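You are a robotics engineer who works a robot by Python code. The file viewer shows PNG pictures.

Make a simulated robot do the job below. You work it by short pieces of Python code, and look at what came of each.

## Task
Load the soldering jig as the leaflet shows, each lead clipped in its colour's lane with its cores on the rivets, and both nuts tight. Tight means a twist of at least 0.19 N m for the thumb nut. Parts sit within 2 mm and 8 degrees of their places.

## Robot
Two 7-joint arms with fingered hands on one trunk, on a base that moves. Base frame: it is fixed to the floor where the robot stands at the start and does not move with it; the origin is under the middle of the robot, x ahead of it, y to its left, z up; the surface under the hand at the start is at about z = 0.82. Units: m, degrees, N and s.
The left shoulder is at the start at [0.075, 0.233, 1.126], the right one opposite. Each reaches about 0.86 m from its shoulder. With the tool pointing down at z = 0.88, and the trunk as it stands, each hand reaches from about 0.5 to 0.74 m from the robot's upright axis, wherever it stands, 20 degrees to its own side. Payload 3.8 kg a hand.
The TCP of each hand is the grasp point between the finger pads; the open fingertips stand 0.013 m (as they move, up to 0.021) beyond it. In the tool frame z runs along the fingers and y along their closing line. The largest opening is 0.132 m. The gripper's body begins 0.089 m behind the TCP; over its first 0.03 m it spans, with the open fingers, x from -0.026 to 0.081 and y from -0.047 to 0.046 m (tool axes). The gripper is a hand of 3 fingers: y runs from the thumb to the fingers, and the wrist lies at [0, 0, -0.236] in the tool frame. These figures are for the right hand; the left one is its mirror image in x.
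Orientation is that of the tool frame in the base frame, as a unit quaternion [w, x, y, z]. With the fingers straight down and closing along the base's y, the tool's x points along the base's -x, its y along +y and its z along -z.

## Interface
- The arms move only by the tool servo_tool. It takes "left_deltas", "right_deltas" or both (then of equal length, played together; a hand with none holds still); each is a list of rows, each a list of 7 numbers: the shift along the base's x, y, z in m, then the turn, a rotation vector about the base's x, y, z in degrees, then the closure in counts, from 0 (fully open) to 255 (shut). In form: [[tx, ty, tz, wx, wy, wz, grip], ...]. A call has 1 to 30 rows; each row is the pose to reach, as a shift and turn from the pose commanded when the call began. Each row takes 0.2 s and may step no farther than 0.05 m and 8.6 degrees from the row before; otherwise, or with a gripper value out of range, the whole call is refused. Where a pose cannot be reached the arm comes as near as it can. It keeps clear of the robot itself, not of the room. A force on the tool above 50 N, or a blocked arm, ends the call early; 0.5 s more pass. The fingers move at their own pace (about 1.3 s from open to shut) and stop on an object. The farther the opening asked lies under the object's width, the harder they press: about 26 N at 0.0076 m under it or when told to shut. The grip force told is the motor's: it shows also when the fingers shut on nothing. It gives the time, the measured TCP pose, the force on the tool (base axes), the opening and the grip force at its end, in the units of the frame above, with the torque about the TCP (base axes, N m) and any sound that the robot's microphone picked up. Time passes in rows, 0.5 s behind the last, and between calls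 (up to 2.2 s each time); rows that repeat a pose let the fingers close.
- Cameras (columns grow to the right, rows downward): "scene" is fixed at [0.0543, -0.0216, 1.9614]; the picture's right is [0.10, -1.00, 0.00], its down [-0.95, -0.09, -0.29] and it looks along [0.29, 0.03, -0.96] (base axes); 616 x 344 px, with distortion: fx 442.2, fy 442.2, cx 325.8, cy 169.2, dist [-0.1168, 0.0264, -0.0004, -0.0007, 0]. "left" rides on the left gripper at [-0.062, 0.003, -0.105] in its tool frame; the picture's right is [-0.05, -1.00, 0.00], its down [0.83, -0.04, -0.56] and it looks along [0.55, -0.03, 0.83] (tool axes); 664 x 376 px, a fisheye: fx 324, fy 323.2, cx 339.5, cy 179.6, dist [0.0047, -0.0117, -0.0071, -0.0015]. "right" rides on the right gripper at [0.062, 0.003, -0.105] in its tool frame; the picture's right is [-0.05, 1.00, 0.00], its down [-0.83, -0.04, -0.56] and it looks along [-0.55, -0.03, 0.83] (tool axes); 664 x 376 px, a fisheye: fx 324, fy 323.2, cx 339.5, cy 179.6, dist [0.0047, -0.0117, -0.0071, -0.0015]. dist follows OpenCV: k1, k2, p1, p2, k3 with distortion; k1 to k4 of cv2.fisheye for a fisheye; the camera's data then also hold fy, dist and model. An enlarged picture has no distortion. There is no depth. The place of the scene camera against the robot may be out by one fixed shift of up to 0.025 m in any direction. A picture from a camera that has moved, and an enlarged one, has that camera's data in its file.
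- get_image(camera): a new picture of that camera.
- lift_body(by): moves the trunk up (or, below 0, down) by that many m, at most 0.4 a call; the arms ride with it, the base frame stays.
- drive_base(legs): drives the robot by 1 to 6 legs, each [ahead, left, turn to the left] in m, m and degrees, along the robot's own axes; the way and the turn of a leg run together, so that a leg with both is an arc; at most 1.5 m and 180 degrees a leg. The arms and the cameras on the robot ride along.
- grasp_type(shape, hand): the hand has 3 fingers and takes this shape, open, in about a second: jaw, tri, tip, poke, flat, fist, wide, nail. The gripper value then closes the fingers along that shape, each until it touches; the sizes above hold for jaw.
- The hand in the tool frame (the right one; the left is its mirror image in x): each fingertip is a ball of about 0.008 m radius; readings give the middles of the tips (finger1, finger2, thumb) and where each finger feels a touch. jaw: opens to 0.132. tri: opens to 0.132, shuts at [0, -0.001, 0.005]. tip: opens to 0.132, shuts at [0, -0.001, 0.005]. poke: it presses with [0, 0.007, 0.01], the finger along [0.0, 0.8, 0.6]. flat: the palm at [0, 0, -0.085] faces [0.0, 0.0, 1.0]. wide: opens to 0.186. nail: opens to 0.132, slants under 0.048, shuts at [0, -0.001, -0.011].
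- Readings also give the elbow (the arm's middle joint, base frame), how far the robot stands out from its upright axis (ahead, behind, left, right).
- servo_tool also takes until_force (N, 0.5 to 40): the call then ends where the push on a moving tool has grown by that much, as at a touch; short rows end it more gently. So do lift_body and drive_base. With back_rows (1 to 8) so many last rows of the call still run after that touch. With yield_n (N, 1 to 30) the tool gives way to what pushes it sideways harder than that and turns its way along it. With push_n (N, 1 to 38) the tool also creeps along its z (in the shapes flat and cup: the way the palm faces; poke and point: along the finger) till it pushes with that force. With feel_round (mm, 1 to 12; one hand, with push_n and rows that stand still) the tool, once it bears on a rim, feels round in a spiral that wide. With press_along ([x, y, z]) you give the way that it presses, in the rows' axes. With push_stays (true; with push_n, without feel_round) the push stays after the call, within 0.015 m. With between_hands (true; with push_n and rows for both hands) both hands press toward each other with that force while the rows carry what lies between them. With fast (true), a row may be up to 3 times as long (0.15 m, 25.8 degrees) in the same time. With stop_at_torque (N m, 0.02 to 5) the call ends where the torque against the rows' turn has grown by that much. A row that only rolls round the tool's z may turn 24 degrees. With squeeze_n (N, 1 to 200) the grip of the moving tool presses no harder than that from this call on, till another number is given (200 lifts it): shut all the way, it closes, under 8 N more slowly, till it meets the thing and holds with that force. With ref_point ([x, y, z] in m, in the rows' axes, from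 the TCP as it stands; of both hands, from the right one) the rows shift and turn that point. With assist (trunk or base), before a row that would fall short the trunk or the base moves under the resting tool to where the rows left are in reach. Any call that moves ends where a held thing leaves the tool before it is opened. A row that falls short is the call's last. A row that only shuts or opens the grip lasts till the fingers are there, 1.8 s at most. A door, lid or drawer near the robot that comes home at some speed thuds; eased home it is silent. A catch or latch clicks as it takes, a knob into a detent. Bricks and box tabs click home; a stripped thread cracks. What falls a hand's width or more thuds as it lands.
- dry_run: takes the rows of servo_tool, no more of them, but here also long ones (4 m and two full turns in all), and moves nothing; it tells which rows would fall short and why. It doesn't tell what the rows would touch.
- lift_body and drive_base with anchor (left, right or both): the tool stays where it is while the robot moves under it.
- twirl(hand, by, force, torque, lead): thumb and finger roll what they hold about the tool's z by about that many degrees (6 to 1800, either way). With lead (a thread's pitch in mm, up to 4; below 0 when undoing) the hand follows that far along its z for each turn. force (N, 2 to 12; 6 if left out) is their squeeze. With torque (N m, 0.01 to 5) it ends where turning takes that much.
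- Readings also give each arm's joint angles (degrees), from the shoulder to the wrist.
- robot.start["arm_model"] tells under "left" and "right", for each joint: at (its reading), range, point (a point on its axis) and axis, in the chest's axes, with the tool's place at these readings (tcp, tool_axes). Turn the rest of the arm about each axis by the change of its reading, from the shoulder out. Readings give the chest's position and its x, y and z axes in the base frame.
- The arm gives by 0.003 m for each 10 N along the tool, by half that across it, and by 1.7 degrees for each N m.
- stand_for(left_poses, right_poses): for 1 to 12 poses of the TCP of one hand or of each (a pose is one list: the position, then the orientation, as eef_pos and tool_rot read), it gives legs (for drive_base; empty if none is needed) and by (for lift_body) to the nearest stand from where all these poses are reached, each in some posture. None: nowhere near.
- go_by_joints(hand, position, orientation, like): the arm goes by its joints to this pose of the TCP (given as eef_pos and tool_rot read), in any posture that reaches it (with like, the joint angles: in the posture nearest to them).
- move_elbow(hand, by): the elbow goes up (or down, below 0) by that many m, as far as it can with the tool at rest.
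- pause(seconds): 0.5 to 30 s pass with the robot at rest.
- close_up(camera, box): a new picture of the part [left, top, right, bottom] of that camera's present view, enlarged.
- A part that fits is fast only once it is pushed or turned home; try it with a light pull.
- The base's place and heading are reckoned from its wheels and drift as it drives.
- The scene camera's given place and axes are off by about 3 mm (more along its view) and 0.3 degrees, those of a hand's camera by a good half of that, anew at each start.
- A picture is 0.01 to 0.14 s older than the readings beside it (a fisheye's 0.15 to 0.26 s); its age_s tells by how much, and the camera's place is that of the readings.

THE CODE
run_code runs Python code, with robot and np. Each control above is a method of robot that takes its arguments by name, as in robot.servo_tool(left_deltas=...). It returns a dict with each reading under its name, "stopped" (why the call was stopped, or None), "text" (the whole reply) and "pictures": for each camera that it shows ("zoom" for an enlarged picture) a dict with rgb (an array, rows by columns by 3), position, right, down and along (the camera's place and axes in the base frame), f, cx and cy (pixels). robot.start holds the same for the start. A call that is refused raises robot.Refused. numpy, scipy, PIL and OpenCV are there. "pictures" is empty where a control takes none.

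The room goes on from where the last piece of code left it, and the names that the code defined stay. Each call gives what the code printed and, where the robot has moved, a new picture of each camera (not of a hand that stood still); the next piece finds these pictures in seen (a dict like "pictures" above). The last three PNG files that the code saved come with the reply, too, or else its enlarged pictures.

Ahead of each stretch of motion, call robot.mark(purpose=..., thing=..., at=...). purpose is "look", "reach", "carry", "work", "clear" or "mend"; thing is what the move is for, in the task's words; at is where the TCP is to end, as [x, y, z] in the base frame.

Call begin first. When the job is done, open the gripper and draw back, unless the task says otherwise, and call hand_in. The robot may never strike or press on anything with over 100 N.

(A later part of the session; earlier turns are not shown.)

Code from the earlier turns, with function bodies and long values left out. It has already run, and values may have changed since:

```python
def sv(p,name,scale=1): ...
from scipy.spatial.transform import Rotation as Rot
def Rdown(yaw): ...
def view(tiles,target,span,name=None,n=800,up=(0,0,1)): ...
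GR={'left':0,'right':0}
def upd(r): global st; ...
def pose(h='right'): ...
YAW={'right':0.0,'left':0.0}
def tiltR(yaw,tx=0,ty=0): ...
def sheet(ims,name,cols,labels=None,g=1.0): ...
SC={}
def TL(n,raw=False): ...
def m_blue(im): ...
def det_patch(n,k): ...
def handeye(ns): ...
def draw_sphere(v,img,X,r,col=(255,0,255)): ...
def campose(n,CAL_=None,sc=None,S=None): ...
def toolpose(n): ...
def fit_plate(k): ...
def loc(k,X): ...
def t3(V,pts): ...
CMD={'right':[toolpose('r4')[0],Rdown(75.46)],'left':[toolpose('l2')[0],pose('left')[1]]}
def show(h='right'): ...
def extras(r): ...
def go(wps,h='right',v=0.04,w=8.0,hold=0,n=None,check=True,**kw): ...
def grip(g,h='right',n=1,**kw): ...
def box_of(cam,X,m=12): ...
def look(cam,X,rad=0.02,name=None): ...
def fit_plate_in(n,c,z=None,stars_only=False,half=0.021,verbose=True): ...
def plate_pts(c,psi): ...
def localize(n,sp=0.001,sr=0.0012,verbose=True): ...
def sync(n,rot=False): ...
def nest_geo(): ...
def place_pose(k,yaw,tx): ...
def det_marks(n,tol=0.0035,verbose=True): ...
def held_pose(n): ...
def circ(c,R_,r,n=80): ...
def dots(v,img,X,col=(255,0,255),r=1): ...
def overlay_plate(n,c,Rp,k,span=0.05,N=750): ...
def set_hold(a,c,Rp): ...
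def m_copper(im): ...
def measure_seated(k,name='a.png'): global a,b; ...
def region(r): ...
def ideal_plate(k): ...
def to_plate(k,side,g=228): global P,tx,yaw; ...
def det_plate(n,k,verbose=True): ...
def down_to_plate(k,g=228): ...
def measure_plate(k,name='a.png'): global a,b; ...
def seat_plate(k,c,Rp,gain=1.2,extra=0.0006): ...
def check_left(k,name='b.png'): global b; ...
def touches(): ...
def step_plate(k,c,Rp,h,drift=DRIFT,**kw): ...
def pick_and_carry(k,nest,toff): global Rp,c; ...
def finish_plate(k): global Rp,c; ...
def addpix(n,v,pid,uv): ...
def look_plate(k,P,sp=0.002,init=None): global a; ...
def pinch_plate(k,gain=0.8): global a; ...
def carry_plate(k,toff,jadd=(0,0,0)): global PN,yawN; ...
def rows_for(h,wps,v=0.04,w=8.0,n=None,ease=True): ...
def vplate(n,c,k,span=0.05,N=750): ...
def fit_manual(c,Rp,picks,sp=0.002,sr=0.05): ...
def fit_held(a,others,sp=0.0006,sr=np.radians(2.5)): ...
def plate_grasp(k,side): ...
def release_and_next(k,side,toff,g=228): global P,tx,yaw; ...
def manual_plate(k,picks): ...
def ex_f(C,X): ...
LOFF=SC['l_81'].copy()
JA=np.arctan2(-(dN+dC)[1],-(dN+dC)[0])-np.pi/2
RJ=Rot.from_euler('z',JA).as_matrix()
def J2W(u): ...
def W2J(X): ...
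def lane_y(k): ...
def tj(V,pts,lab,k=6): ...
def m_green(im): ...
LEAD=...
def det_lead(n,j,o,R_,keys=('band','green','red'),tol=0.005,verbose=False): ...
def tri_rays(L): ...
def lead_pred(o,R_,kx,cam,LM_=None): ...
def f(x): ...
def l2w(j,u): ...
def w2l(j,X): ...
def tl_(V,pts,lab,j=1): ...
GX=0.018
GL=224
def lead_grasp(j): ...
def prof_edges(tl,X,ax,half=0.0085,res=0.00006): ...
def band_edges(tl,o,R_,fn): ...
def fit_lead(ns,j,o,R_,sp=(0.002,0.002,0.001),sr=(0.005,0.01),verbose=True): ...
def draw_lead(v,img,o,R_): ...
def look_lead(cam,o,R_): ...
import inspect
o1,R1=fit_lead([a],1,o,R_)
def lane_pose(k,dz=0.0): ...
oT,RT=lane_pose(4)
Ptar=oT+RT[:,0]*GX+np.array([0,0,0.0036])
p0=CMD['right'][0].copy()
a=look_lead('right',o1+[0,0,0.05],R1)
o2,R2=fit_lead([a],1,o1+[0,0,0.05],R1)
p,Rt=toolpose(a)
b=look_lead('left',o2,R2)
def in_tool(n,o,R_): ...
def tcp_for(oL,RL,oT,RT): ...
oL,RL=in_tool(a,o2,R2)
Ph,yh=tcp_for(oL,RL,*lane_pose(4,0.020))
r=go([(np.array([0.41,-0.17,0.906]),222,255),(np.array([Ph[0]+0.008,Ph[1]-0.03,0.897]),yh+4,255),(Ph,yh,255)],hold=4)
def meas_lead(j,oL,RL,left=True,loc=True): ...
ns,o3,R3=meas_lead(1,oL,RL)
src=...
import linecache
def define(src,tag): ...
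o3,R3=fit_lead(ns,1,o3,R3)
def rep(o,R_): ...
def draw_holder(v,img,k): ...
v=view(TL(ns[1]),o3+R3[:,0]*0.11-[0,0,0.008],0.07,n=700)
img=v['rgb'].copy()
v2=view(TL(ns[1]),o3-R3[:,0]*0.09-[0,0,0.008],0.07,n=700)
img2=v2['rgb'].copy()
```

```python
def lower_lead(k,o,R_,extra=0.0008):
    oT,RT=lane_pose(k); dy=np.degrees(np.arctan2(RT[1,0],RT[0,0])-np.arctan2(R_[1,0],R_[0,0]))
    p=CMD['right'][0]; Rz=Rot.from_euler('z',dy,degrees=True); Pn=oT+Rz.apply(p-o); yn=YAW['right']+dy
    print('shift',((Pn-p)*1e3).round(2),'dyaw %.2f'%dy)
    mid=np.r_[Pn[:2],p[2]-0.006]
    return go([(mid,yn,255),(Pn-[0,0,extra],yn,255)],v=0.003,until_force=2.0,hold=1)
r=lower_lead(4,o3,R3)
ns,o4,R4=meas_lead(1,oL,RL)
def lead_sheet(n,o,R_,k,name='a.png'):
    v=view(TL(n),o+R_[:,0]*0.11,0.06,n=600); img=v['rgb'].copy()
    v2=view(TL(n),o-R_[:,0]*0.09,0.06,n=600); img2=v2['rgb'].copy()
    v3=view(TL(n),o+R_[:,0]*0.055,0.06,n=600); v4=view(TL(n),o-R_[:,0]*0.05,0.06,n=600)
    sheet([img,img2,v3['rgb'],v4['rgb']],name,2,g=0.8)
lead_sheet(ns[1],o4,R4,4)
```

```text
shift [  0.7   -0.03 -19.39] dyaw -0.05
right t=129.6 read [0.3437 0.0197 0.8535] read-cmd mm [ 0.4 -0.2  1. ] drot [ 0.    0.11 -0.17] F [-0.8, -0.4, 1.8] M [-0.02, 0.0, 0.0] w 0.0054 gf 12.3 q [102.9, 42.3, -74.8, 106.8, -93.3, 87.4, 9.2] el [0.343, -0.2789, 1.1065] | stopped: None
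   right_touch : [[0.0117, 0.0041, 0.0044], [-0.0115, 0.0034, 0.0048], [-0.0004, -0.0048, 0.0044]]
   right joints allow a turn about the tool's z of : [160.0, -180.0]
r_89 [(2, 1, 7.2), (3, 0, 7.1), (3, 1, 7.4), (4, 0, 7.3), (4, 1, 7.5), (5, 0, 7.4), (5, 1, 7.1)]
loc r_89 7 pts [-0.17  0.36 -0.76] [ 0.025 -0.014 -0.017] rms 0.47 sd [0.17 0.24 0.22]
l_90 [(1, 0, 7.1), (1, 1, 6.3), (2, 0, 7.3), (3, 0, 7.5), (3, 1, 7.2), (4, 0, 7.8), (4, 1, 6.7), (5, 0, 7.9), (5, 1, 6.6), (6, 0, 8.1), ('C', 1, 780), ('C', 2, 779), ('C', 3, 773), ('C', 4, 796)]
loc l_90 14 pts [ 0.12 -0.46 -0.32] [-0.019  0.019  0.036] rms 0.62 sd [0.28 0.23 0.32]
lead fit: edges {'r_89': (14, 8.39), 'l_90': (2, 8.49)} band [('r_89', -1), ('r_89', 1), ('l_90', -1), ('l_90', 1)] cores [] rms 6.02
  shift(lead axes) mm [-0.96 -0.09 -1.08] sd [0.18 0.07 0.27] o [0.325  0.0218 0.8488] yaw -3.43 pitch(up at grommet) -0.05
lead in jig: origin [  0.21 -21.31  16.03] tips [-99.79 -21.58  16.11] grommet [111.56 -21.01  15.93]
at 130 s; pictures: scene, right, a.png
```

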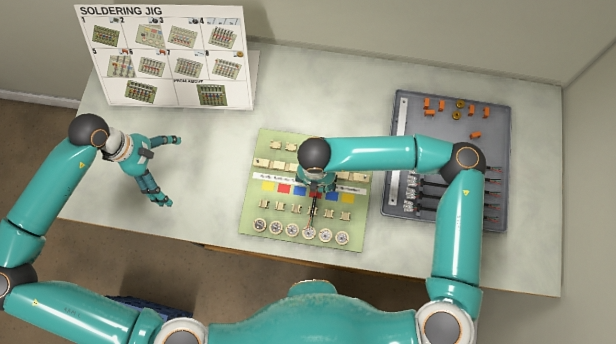

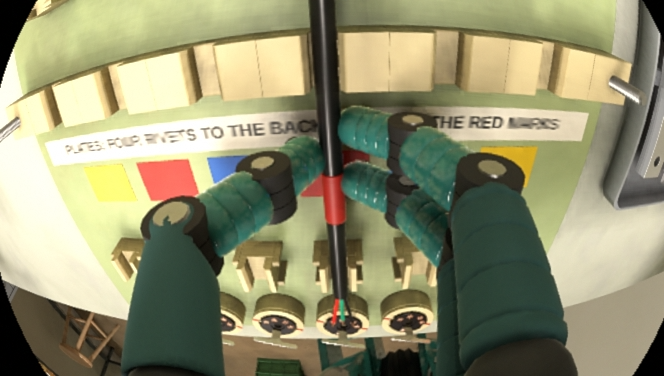

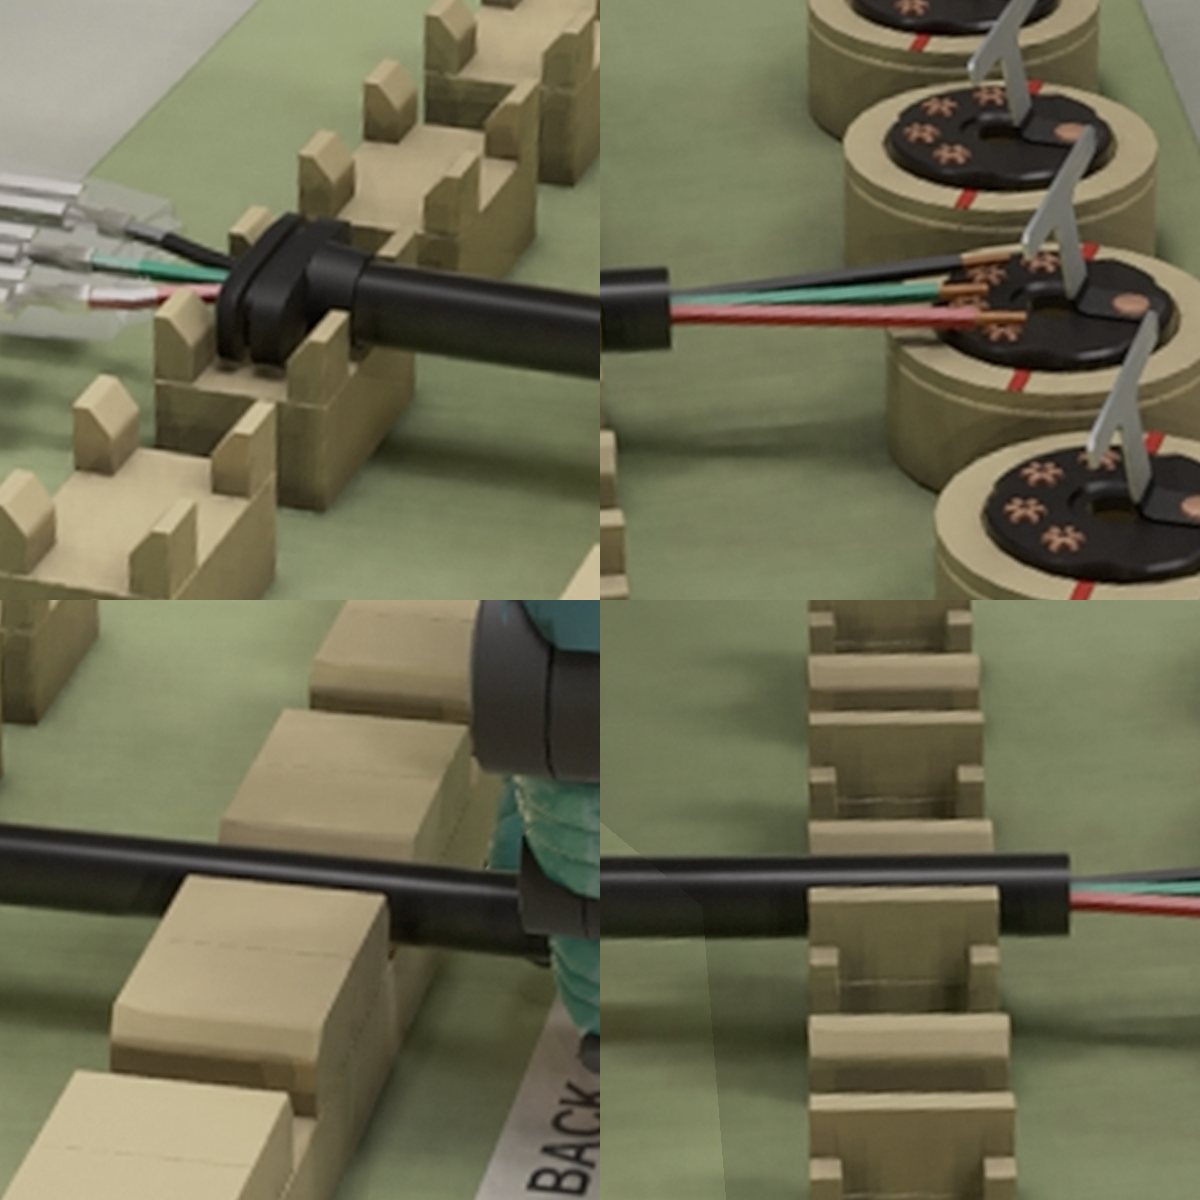

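```python
def release_to_lead(j,thing):
    p0=CMD['right'][0].copy(); y0=YAW['right']
    robot.mark(purpose='clear',thing=thing[0],at=[float(x) for x in p0+[0,0,0.04]])
    grip(GL)
    P,yaw=lead_grasp(j); P=P+[0,0,0.0]
    robot.mark(purpose='reach',thing=thing[1],at=[float(x) for x in P])
    H=P+[0,0,0.03]
    mid=(p0+H)/2; mid[2]=0.908
    return go([(p0+[0,0,0.02],y0,GL),(np.r_[p0[:2]+(H-p0)[:2]*0.08,0.898],y0+5,GL),(mid,(y0+yaw)/2,GL),(np.r_[H[:2]-(H-p0)[:2]*0.06,0.893],yaw-3,GL),(H,yaw,GL)],hold=3)
def meas_tray(j):
    o,R_=LEAD[j]['o'],LEAD[j]['R']; a=look_lead('right',o,R_); o,R_=fit_lead([a],j,o,R_,sp=(0.002,0.002,0.0004),sr=(0.002,0.01),cores=True)
    LEAD[j]={'o':o,'R':R_}; p,Rt=toolpose(a); print('lead grasp pt in tool',(Rt.T@(o+R_[:,0]*GX-p)*1e3).round(2))
    v=view(TL(a),o-R_[:,0]*0.02,0.22,n=900,up=(1,0,0)); img=v['rgb'].copy(); draw_lead(v,img,o,R_); sv(img[300:600],'a.png')
    return a
r=release_to_lead(2,('red lead','blue lead'))
a=meas_tray(2)
b=look_lead('left',*lane_pose(4)); SC[b]=LOFF.copy(); lead_sheet(b,*lane_pose(4),4,'b.png')
```

```text
right t=130.9 read [0.3438 0.0196 0.8531] read-cmd mm [ 0.5 -0.3  0.6] drot [ 0.    0.11 -0.17] F [0.3, -0.6, -0.1] M [-0.02, 0.02, 0.01] w 0.0161 gf 0.2 q [102.8, 42.3, -74.8, 106.8, -93.3, 87.3, 9.2] el [0.343, -0.2789, 1.1065] | stopped: None
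   right_mean force : [-0.09, 0.24, 0.75]
   right joints allow a turn about the tool's z of : [160.0, -180.0]
   tips [[0.0123, 0.0161, 0.0044], [-0.0119, 0.0163, 0.0049], [-0.0005, -0.0168, 0.0044]]
right t=134.4 read [ 0.4406 -0.3488  0.8751] read-cmd mm [ 1.4 -0.9  1. ] drot [0.17 0.32 0.01] F [0.8, 0.3, -0.2] M [0.02, -0.01, 0.01] w 0.0166 gf 0.1 q [84.5, 93.8, -66.4, 103.4, -82.6, 80.2, -136.5] el [0.1976, -0.5166, 1.1586] | stopped: None
   right_mean force : [0.08, 0.06, -0.1]
   right joints allow a turn about the tool's z of : [300.0, -30.0]
lead fit: edges {'r_91': (16, 8.37)} band [('r_91', -1), ('r_91', 1)] cores ['green', 'red'] rms 0.34
  shift(lead axes) mm [ 0.21 -0.46  0.24] sd [0.32 0.05 0.44] o [ 0.4385 -0.366   0.8395] yaw 86.44 pitch(up at grommet) -0.05
lead grasp pt in tool [ 1.75 -1.37 36.25]
at 134 s; pictures: scene, right, a.png, b.png
```

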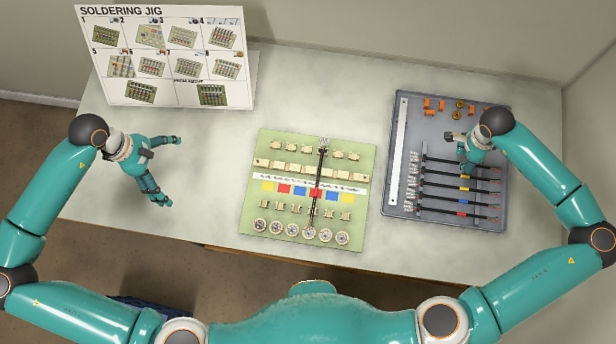

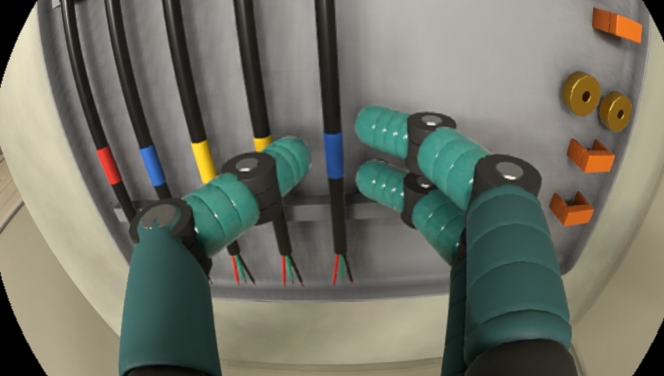

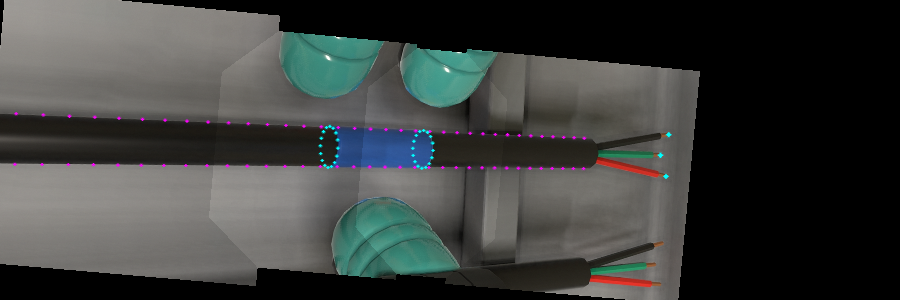

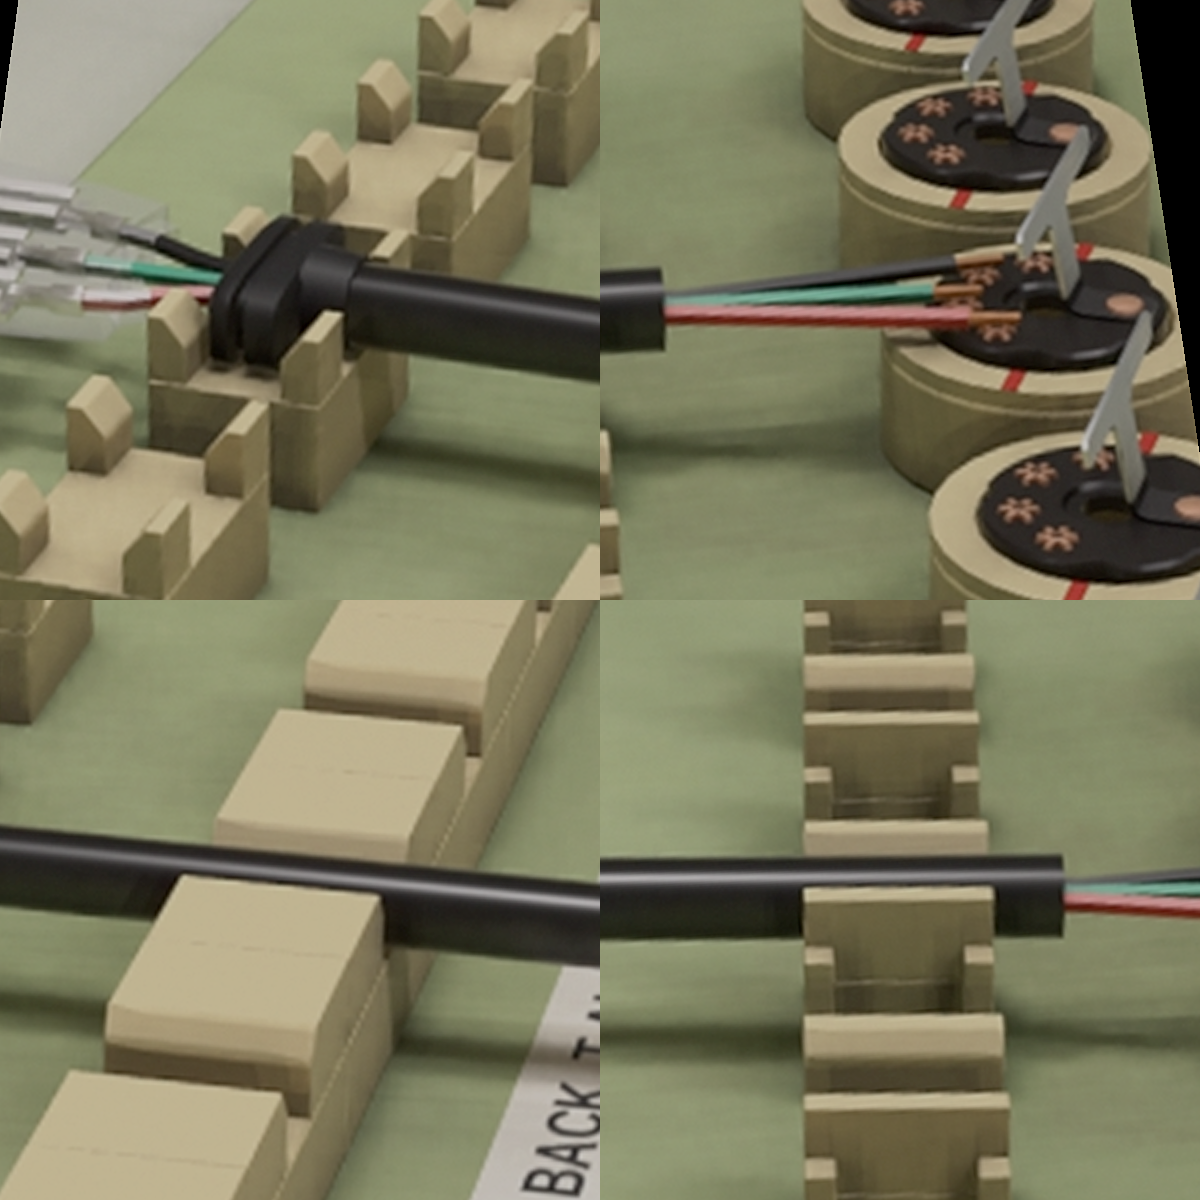

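```python
def pick_lead(j):
    o,R_=LEAD[j]['o'],LEAD[j]['R']; yaw=np.degrees(np.arctan2(R_[1,0],R_[0,0]))+180
    X=o+R_[:,0]*GX; X[2]=0.8394
    P=X-Rdown(yaw).apply([0,-0.0005,0.0042])
    go([(P,yaw,GL)],v=0.012,hold=1)
    a=look_lead('right',o,R_); o,R_=fit_lead([a],j,o,R_,sp=(0.002,0.002,0.0004),sr=(0.002,0.01),cores=True)
    g=in_tool(a,o+R_[:,0]*GX,R_)[0]*1e3; print('lead grasp pt in tool',g.round(2))
    assert abs(g[0])<3 and abs(g[1]+0.6)<1.8 and abs(g[2]-4.2)<1.6
    grip(255,squeeze_n=12); assert touches()==3
    a=look_lead('right',o,R_); o,R_=fit_lead([a],j,o,R_,sp=(0.002,0.002,0.0005),sr=(0.002,0.01),cores=True)
    oL,RL=in_tool(a,o,R_); print('held',(oL*1e3).round(2),RL[:,0])
    v=view(TL(a),o-R_[:,0]*0.02,0.22,n=900,up=(1,0,0)); img=v['rgb'].copy(); draw_lead(v,img,o,R_); sv(img[300:600],'a.png')
    return oL,RL
oL,RL=pick_lead(2)
```

```text
right t=135.5 read [ 0.4417 -0.3476  0.845 ] read-cmd mm [1.6 0.4 1.4] drot [0.25 0.24 0.01] F [-0.9, -0.4, -0.2] M [0.0, 0.02, -0.01] w 0.0166 gf 0.0 q [83.0, 91.8, -69.9, 102.7, -84.7, 75.8, -136.1] el [0.2031, -0.5134, 1.1519] | stopped: None
   right joints allow a turn about the tool's z of : [300.0, -30.0]
lead fit: edges {'r_93': (16, 8.34)} band [('r_93', -1), ('r_93', 1)] cores ['red'] rms 1.03
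  shift(lead axes) mm [ 1.6  -0.19 -0.33] sd [0.55 0.07 0.54] o [ 0.4388 -0.3644  0.8392] yaw 86.57 pitch(up at grommet) -0.01
lead grasp pt in tool [ 1.69 -1.97  5.92]
Traceback (most recent call last):
  File "code101", line 14, in <module>
    oL,RL=pick_lead(2)
          ~~~~~~~~~^^^
  File "code101", line 8, in pick_lead
    assert abs(g[0])<3 and abs(g[1]+0.6)<1.8 and abs(g[2]-4.2)<1.6
           ^^^^^^^^^^^^^^^^^^^^^^^^^^^^^^^^^^^^^^^^^^^^^^^^^^^^^^^
AssertionError
at 136 s; pictures: scene, right, 1008_zoom.png, 1009_zoom.png, 1010_zoom.png
```

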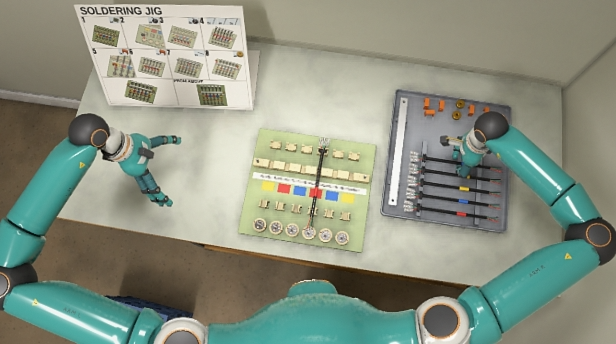

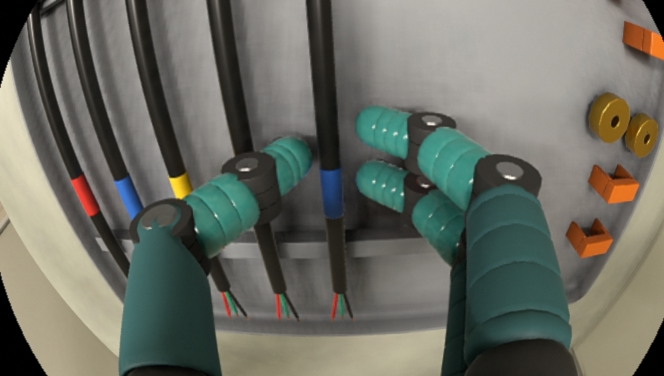

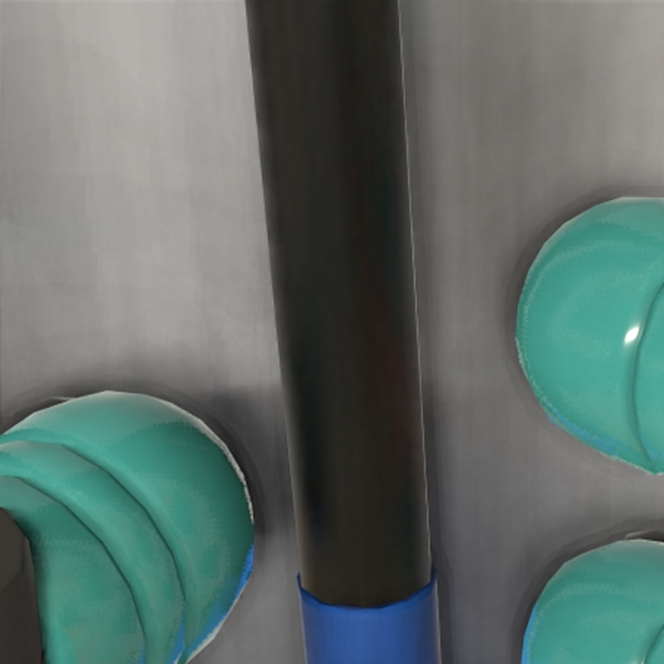

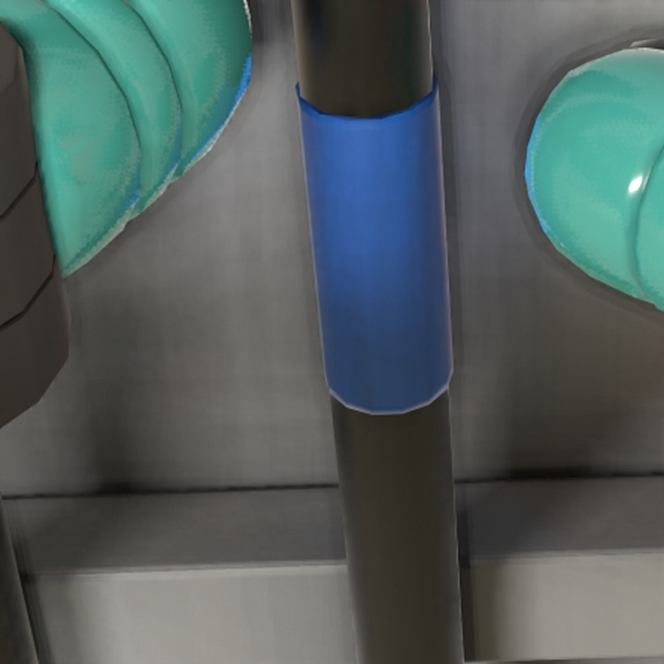

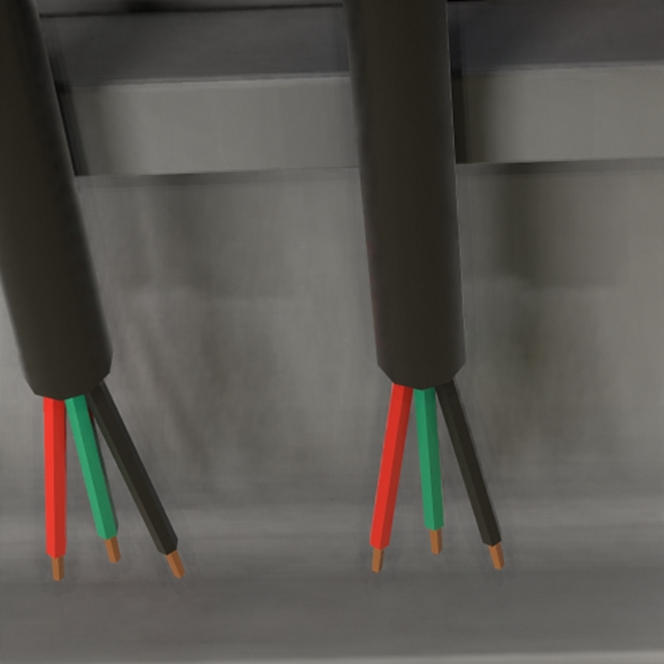

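```python
def close_on_lead(j,g=None):
    o,R_=LEAD[j]['o'],LEAD[j]['R']
    if g is not None:
        d=Rdown(YAW['right']).apply((np.array(g)-[0,-0.6,4.0])*1e-3*[0,1,1]); print('corr',d*1e3)
        if np.linalg.norm(d)>0.0011:
            r=upd(robot.servo_tool(right_deltas=[[*d,0,0,0,GL],[*d,0,0,0,GL],[*d,0,0,0,255]],squeeze_n=12)); CMD['right'][0]=CMD['right'][0]+d; GR['right']=255; show(); extras(r)
        else: grip(255,squeeze_n=12)
    assert touches()==3
    a=look_lead('right',o,R_); o,R_=fit_lead([a],j,o,R_,sp=(0.002,0.002,0.0005),sr=(0.002,0.01),cores=True)
    oL,RL=in_tool(a,o,R_); print('held',(oL*1e3).round(2),RL[:,0])
    v=view(TL(a),o-R_[:,0]*0.02,0.22,n=900,up=(1,0,0)); img=v['rgb'].copy(); draw_lead(v,img,o,R_); sv(img[300:600],'a.png')
    return oL,RL
oL,RL=close_on_lead(2,[1.69,-1.97,5.7])
```

```text
corr [-1.3674  0.085  -1.7   ]
right t=137.2 read [ 0.439  -0.3485  0.8421] read-cmd mm [ 0.2 -0.6  0.2] drot [0.09 0.24 0.01] F [0.0, 0.7, 0.1] M [-0.02, -0.01, -0.01] w 0.0061 gf 12.0 q [82.7, 92.0, -70.0, 103.1, -84.9, 75.4, -135.9] el [0.1998, -0.5127, 1.1496] | stopped: None
   right_mean force : [0.16, 0.04, 0.25]
   right_touch : [[0.0102, 0.0037, 0.004], [-0.0118, 0.0036, 0.0039], [0.0003, -0.0047, 0.0024]]
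   right joints allow a turn about the tool's z of : [300.0, -30.0]
lead fit: edges {'r_94': (11, 8.41)} band [('r_94', -1), ('r_94', 1)] cores ['green'] rms 0.97
  shift(lead axes) mm [-0.15  1.67  0.35] sd [0.49 0.07 0.6 ] o [ 0.4368 -0.366   0.8398] yaw 86.88 pitch(up at grommet) -0.09
held [-17.53  -0.66   2.19] [ 1.     -0.0075  0.0051]
at 137 s; pictures: scene, right, a.png
```

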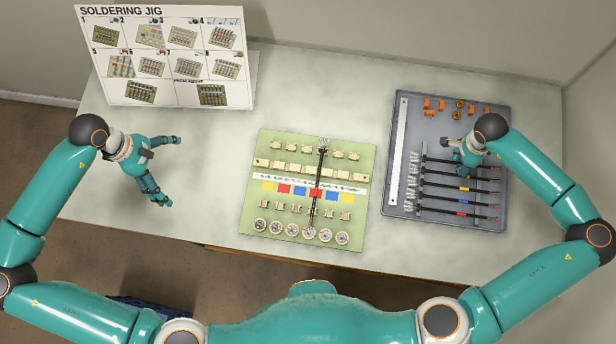

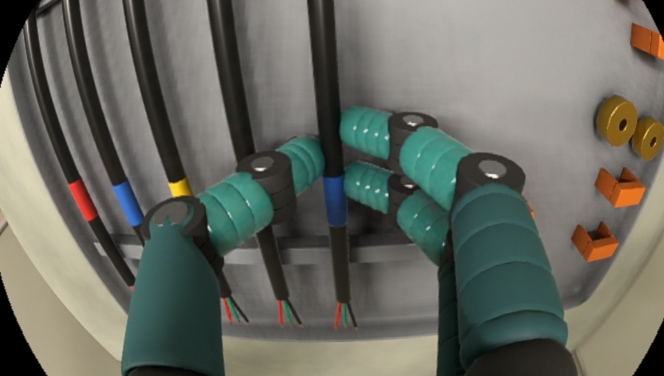

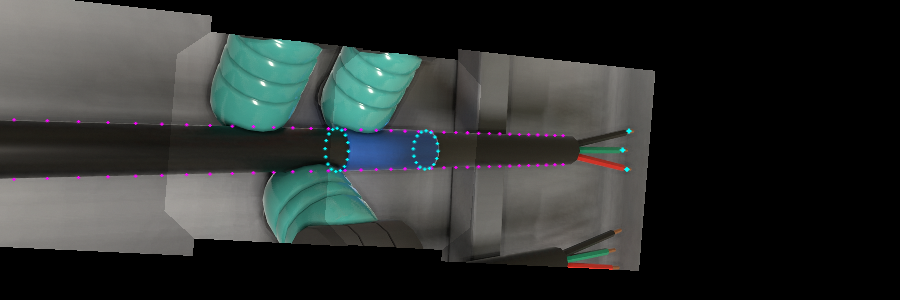

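```python
def carry_lead(j,k,oL,RL,thing):
    p0=CMD['right'][0].copy(); y0=YAW['right']
    Pf,_=tcp_for(oL,RL,*lane_pose(k)); Ph,yh=tcp_for(oL,RL,*lane_pose(k,0.020))
    robot.mark(purpose='carry',thing=thing,at=[float(x) for x in Pf])
    d=(Ph-p0)[:2]; u=d/np.linalg.norm(d)
    wps=[(p0+[0,0,0.015],y0,255),(p0+[0,0,0.035],y0,255),(np.r_[p0[:2]+u*0.025,0.899],y0-4,255),(np.r_[p0[:2]+d*0.5,0.908],(y0+yh)/2,255),(np.r_[Ph[:2]-u*0.018,0.898],yh+3,255),(Ph,yh,255)]
    r=go(wps,hold=4); assert touches()==3 and not r['stopped']
    ns,o,R_=meas_lead(j,oL,RL)
    v=view(TL(ns[1]),o+R_[:,0]*0.11-[0,0,0.008],0.07,n=600); img=v['rgb'].copy(); draw_lead(v,img,o,R_); draw_holder(v,img,k)
    v2=view(TL(ns[1]),o-R_[:,0]*0.09-[0,0,0.008],0.07,n=600); img2=v2['rgb'].copy(); draw_lead(v2,img2,o,R_)
    sheet([img,img2],'a.png',2,g=0.8)
    return ns,o,R_
ns,o3,R3=carry_lead(2,5,oL,RL,'blue lead')
```

```text
right t=141.1 read [ 0.3401 -0.022   0.8712] read-cmd mm [ 0.4 -0.2 -0.1] drot [-0.    0.    0.23] F [-0.1, -0.7, -0.8] M [-0.01, 0.02, -0.01] w 0.0054 gf 11.8 q [101.1, 49.7, -72.3, 113.4, -91.7, 88.7, 9.2] el [0.3369, -0.3193, 1.1157] | stopped: None
   right_mean force : [0.01, -0.21, -0.24]
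   right_touch : [[0.0111, 0.004, 0.0044], [-0.0114, 0.0041, 0.0041], [0.0008, -0.005, 0.0032]]
   right joints allow a turn about the tool's z of : [160.0, -180.0]
r_95 [(3, 1, 7.0), (4, 0, 7.0), (4, 1, 7.1), (5, 0, 7.2), (5, 1, 7.3), (6, 0, 7.2), (6, 1, 7.3)]
loc r_95 7 pts [ 0.7   0.17 -0.66] [ 0.023 -0.02  -0.01 ] rms 0.50 sd [0.19 0.25 0.23]
l_96 [(1, 0, 7.2), (1, 1, 6.2), (2, 0, 7.3), (3, 0, 7.5), (3, 1, 6.9), (4, 0, 7.9), (4, 1, 7.0), (5, 0, 8.0), (5, 1, 6.1), (6, 0, 8.2), ('C', 1, 779), ('C', 2, 778), ('C', 3, 772), ('C', 4, 784), ('C', 6, 804)]
loc l_96 15 pts [ 0.25 -0.44 -0.41] [-0.038 -0.028  0.045] rms 0.59 sd [0.27 0.21 0.31]
lead fit: edges {'r_95': (10, 8.32), 'l_96': (1, 8.04)} band [('r_95', -1), ('l_96', -1), ('l_96', 1)] cores [] rms 4.87
  shift(lead axes) mm [-0.92 -0.01 -1.44] sd [0.53 0.09 0.52] o [ 0.3217 -0.02    0.8676] yaw -3.90 pitch(up at grommet) -0.47
lead in jig: origin [ -0.47 -63.19  34.79] tips [-100.46  -62.63   35.6 ] grommet [110.88 -63.82  33.88]
at 141 s; pictures: scene, right, a.png
```

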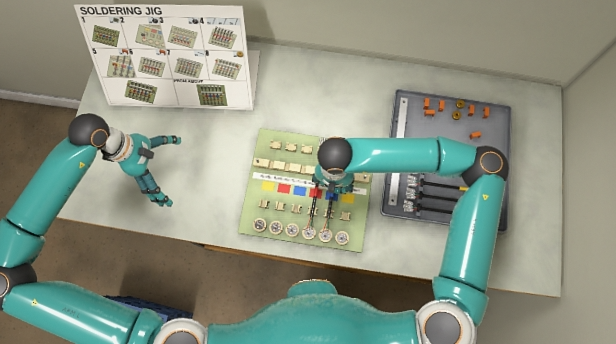

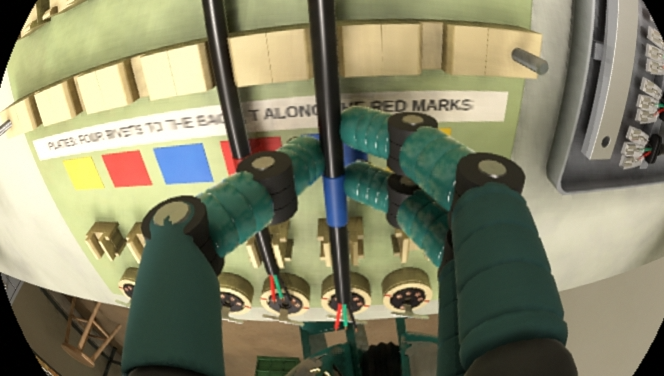

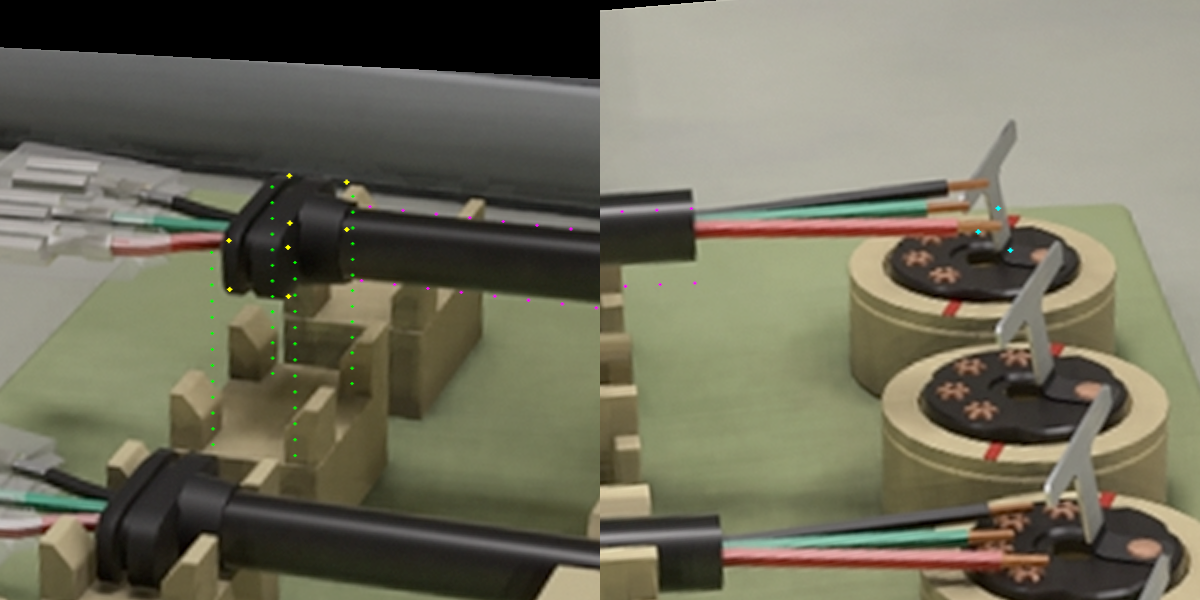

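```python
v=view(TL(ns[1]),o3+R3[:,0]*0.015,0.28,n=1400); img=v['rgb'].copy(); draw_lead(v,img,o3,R3); sv(img[500:900],'a.png')
v=view(TL(ns[0]),o3-R3[:,0]*0.03,0.22,n=1200,up=(0,1,0)); img=v['rgb'].copy(); draw_lead(v,img,o3,R3); sv(img[400:800,300:],'b.png')
```

```text
at 141 s; pictures: a.png, b.png
```

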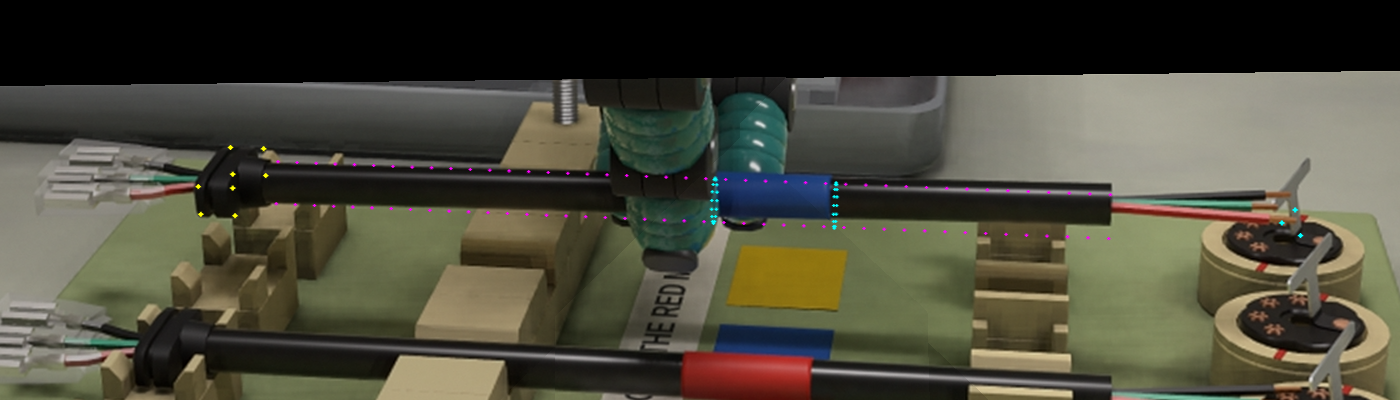

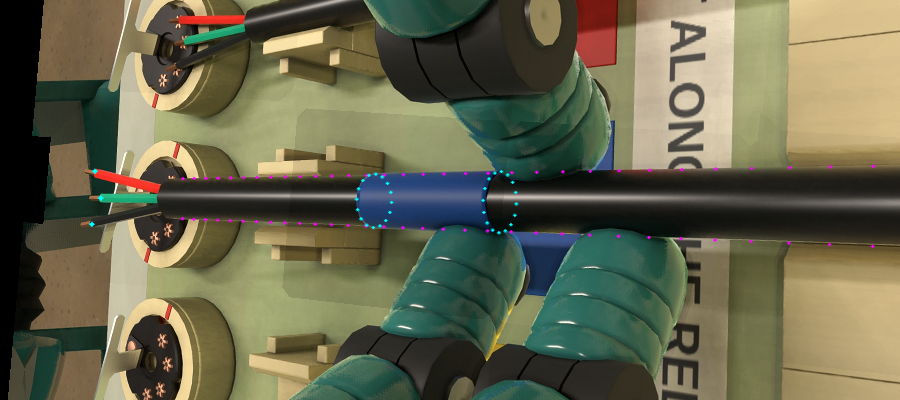

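```python
define(inspect.getsource(prof_edges).replace("(I[:,1]+1)>0.2","(I[:,1]+1)>0.3").replace("W-11,W+12","W-17,W+8"),'prof_edges')
src=inspect.getsource(fit_lead).replace("abs(r_[1]-0.0086)<0.0006","abs(r_[1]-(0.0084 if n[0]=='r' else 0.0082))<0.0005").replace("LCOL[j]): Bd.append((n,sgn,X,nn,cam))","LCOL[j]):\n                if n[0]=='r' or sgn<0: Bd.append((n,sgn,X,nn,cam))").replace("for it in range(2)","for it in range(3)")
src=src.replace("        def pose_(x)","        if it>0: E=[e_ for e_ in E if abs((o+R_[:,0]*e_[1]-e_[2])@e_[3])<(0.0015 if it==1 else 0.0007)]\n        def pose_(x)")
define(src,'fit_lead')
o3,R3=fit_lead(ns,2,o3+[0,0,0.001],R3,sr=(0.02,0.01)); rep(o3,R3)
v=view(TL(ns[1]),o3+R3[:,0]*0.015,0.28,n=1400); img=v['rgb'].copy(); draw_lead(v,img,o3,R3); sv(img[500:900],'a.png')
v=view(TL(ns[0]),o3-R3[:,0]*0.03,0.22,n=1200,up=(0,1,0)); img=v['rgb'].copy(); draw_lead(v,img,o3,R3); sv(img[400:800,300:],'b.png')
```

```text
lead fit: edges {'r_95': (12, 8.23), 'l_96': (18, 7.91)} band [('l_96', -1)] cores [] rms 0.53
  shift(lead axes) mm [ 0.66 -0.04  0.47] sd [0.2  0.07 0.07] o [ 0.3224 -0.0201  0.869 ] yaw -3.81 pitch(up at grommet) -1.32
lead in jig: origin [  0.19 -63.24  36.25] tips [-99.78 -62.84  38.55] grommet [111.51 -63.68  33.7 ]
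at 141 s; pictures: a.png, b.png
```

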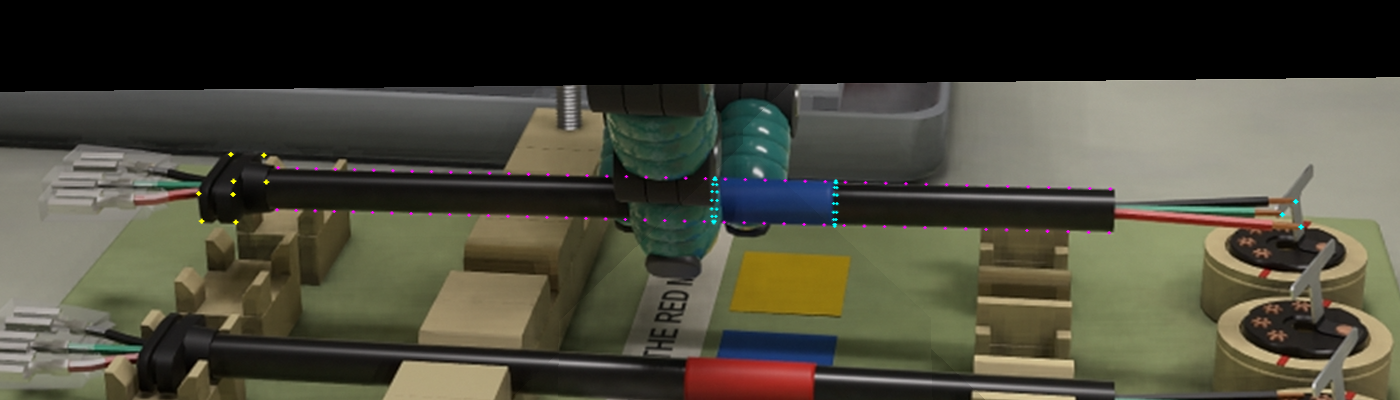

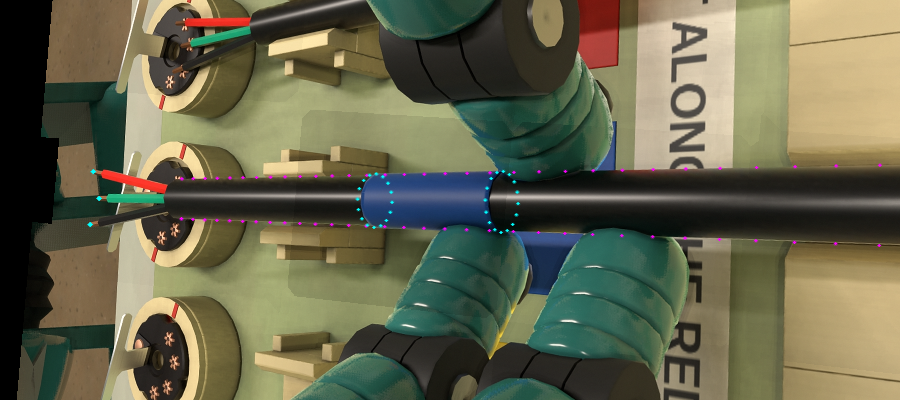

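```python
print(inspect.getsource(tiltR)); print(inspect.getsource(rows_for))
def lower_lead(k,o,R_,extra=0.0008):
    oT,RT=lane_pose(k); dy=np.degrees(np.arctan2(RT[1,0],RT[0,0])-np.arctan2(R_[1,0],R_[0,0])); pit=np.degrees(np.arcsin(R_[2,0]))
    if abs(pit)<0.4: pit=0
    yn=YAW['right']+dy; t=RJ[:,1]*pit; Rn=tiltR(yn,t[0],t[1]); D=Rn*CMD['right'][1].inv()
    p=CMD['right'][0]; Pn=oT+D.apply(p-o)
    print('shift',((Pn-p)*1e3).round(2),'dyaw %.2f'%dy,'new axis',D.apply(R_[:,0]),RT[:,0])
    assert np.linalg.norm(D.apply(R_[:,0])-RT[:,0])<0.008
    mid=np.r_[Pn[:2],p[2]-0.006]
    return go([(mid,yn,255,t[0],t[1]),(Pn-[0,0,extra],yn,255,t[0],t[1])],v=0.003,until_force=2.0,hold=1)
r=lower_lead(5,o3,R3)
oL,RL=in_tool(ns[0],o3,R3)
ns,o4,R4=meas_lead(2,oL,RL); lead_sheet(ns[1],o4,R4,5)
```

```text
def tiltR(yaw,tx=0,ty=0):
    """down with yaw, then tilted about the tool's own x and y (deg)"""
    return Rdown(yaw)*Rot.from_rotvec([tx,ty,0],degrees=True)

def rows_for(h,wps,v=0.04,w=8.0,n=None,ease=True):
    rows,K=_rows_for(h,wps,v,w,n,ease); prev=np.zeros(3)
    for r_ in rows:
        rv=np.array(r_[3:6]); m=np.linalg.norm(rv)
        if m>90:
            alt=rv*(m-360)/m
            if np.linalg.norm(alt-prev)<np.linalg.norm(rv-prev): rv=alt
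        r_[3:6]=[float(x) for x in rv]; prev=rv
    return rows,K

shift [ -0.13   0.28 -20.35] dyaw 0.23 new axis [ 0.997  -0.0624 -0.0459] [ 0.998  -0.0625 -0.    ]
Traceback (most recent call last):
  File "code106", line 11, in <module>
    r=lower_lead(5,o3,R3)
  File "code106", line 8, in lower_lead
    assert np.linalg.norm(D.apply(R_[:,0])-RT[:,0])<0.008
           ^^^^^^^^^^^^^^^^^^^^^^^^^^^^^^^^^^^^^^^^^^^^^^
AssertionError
at 141 s; pictures: none, as the robot has not moved
```

```python
def lower_lead(k,o,R_,extra=0.0008):
    oT,RT=lane_pose(k); dy=np.degrees(np.arctan2(RT[1,0],RT[0,0])-np.arctan2(R_[1,0],R_[0,0])); pit=np.degrees(np.arcsin(R_[2,0]))
    if abs(pit)<0.4: pit=0
    yn=YAW['right']+dy; t=Rdown(yn).inv().apply(RJ[:,1]*pit); Rn=tiltR(yn,t[0],t[1]); D=Rn*CMD['right'][1].inv()
    p=CMD['right'][0]; Pn=oT+D.apply(p-o)
    print('shift',((Pn-p)*1e3).round(2),'dyaw %.2f'%dy,'new axis',D.apply(R_[:,0]),RT[:,0])
    assert np.linalg.norm(D.apply(R_[:,0])-RT[:,0])<0.008
    mid=np.r_[Pn[:2],p[2]-0.006]
    return go([(mid,yn,255,t[0],t[1]),(Pn-[0,0,extra],yn,255,t[0],t[1])],v=0.003,until_force=2.0,hold=1)
r=lower_lead(5,o3,R3)
oL,RL=in_tool(ns[0],o3,R3)
ns,o4,R4=meas_lead(2,oL,RL); lead_sheet(ns[1],o4,R4,5)
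```

```text
shift [ -0.23   0.29 -19.56] dyaw 0.23 new axis [ 0.998  -0.0625  0.    ] [ 0.998  -0.0625 -0.    ]
right t=143.1 read [ 0.3401 -0.0209  0.8511] read-cmd mm [0.7 0.6 0.2] drot [ 0.27 -0.06 -0.11] F [-0.2, -1.0, -0.2] M [0.0, 0.02, 0.04] w 0.0053 gf 12.0 q [100.9, 49.4, -75.0, 114.3, -94.6, 86.2, 10.0] el [0.339, -0.3214, 1.1071] | stopped: None
   right_touch : [[0.0117, 0.0044, 0.0037], [-0.0115, 0.0032, 0.0038], [0.0, -0.0047, 0.0036]]
   right joints allow a turn about the tool's z of : [160.0, -180.0]
r_97 [(3, 1, 7.1), (4, 0, 7.1), (4, 1, 7.2), (5, 0, 7.2), (5, 1, 7.3), (6, 0, 7.3), (6, 1, 7.3)]
loc r_97 7 pts [0.12 0.64 0.18] [-0.023  0.001 -0.039] rms 0.64 sd [0.17 0.23 0.22]
l_98 [(1, 0, 7.1), (1, 1, 6.2), (2, 0, 7.3), (3, 0, 7.5), (3, 1, 7.1), (4, 0, 7.6), (4, 1, 6.9), (5, 0, 8.1), (6, 0, 8.2), ('C', 1, 778), ('C', 2, 775), ('C', 3, 770), ('C', 4, 780)]
loc l_98 13 pts [ 0.25 -0.14 -0.11] [-0.029 -0.047  0.039] rms 0.42 sd [0.29 0.23 0.33]
lead fit: edges {'r_97': (10, 8.2), 'l_98': (14, 7.84)} band [('r_97', -1), ('r_97', 1), ('l_98', -1)] cores [] rms 0.31
  shift(lead axes) mm [0.66 0.08 0.41] sd [0.15 0.06 0.07] o [ 0.3227 -0.0192  0.8494] yaw -3.48 pitch(up at grommet) 0.08
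lead in jig: origin [  0.45 -62.34  16.61] tips [-99.55 -62.51  16.47] grommet [111.8  -62.15  16.75]
at 143 s; pictures: scene, right, a.png
```

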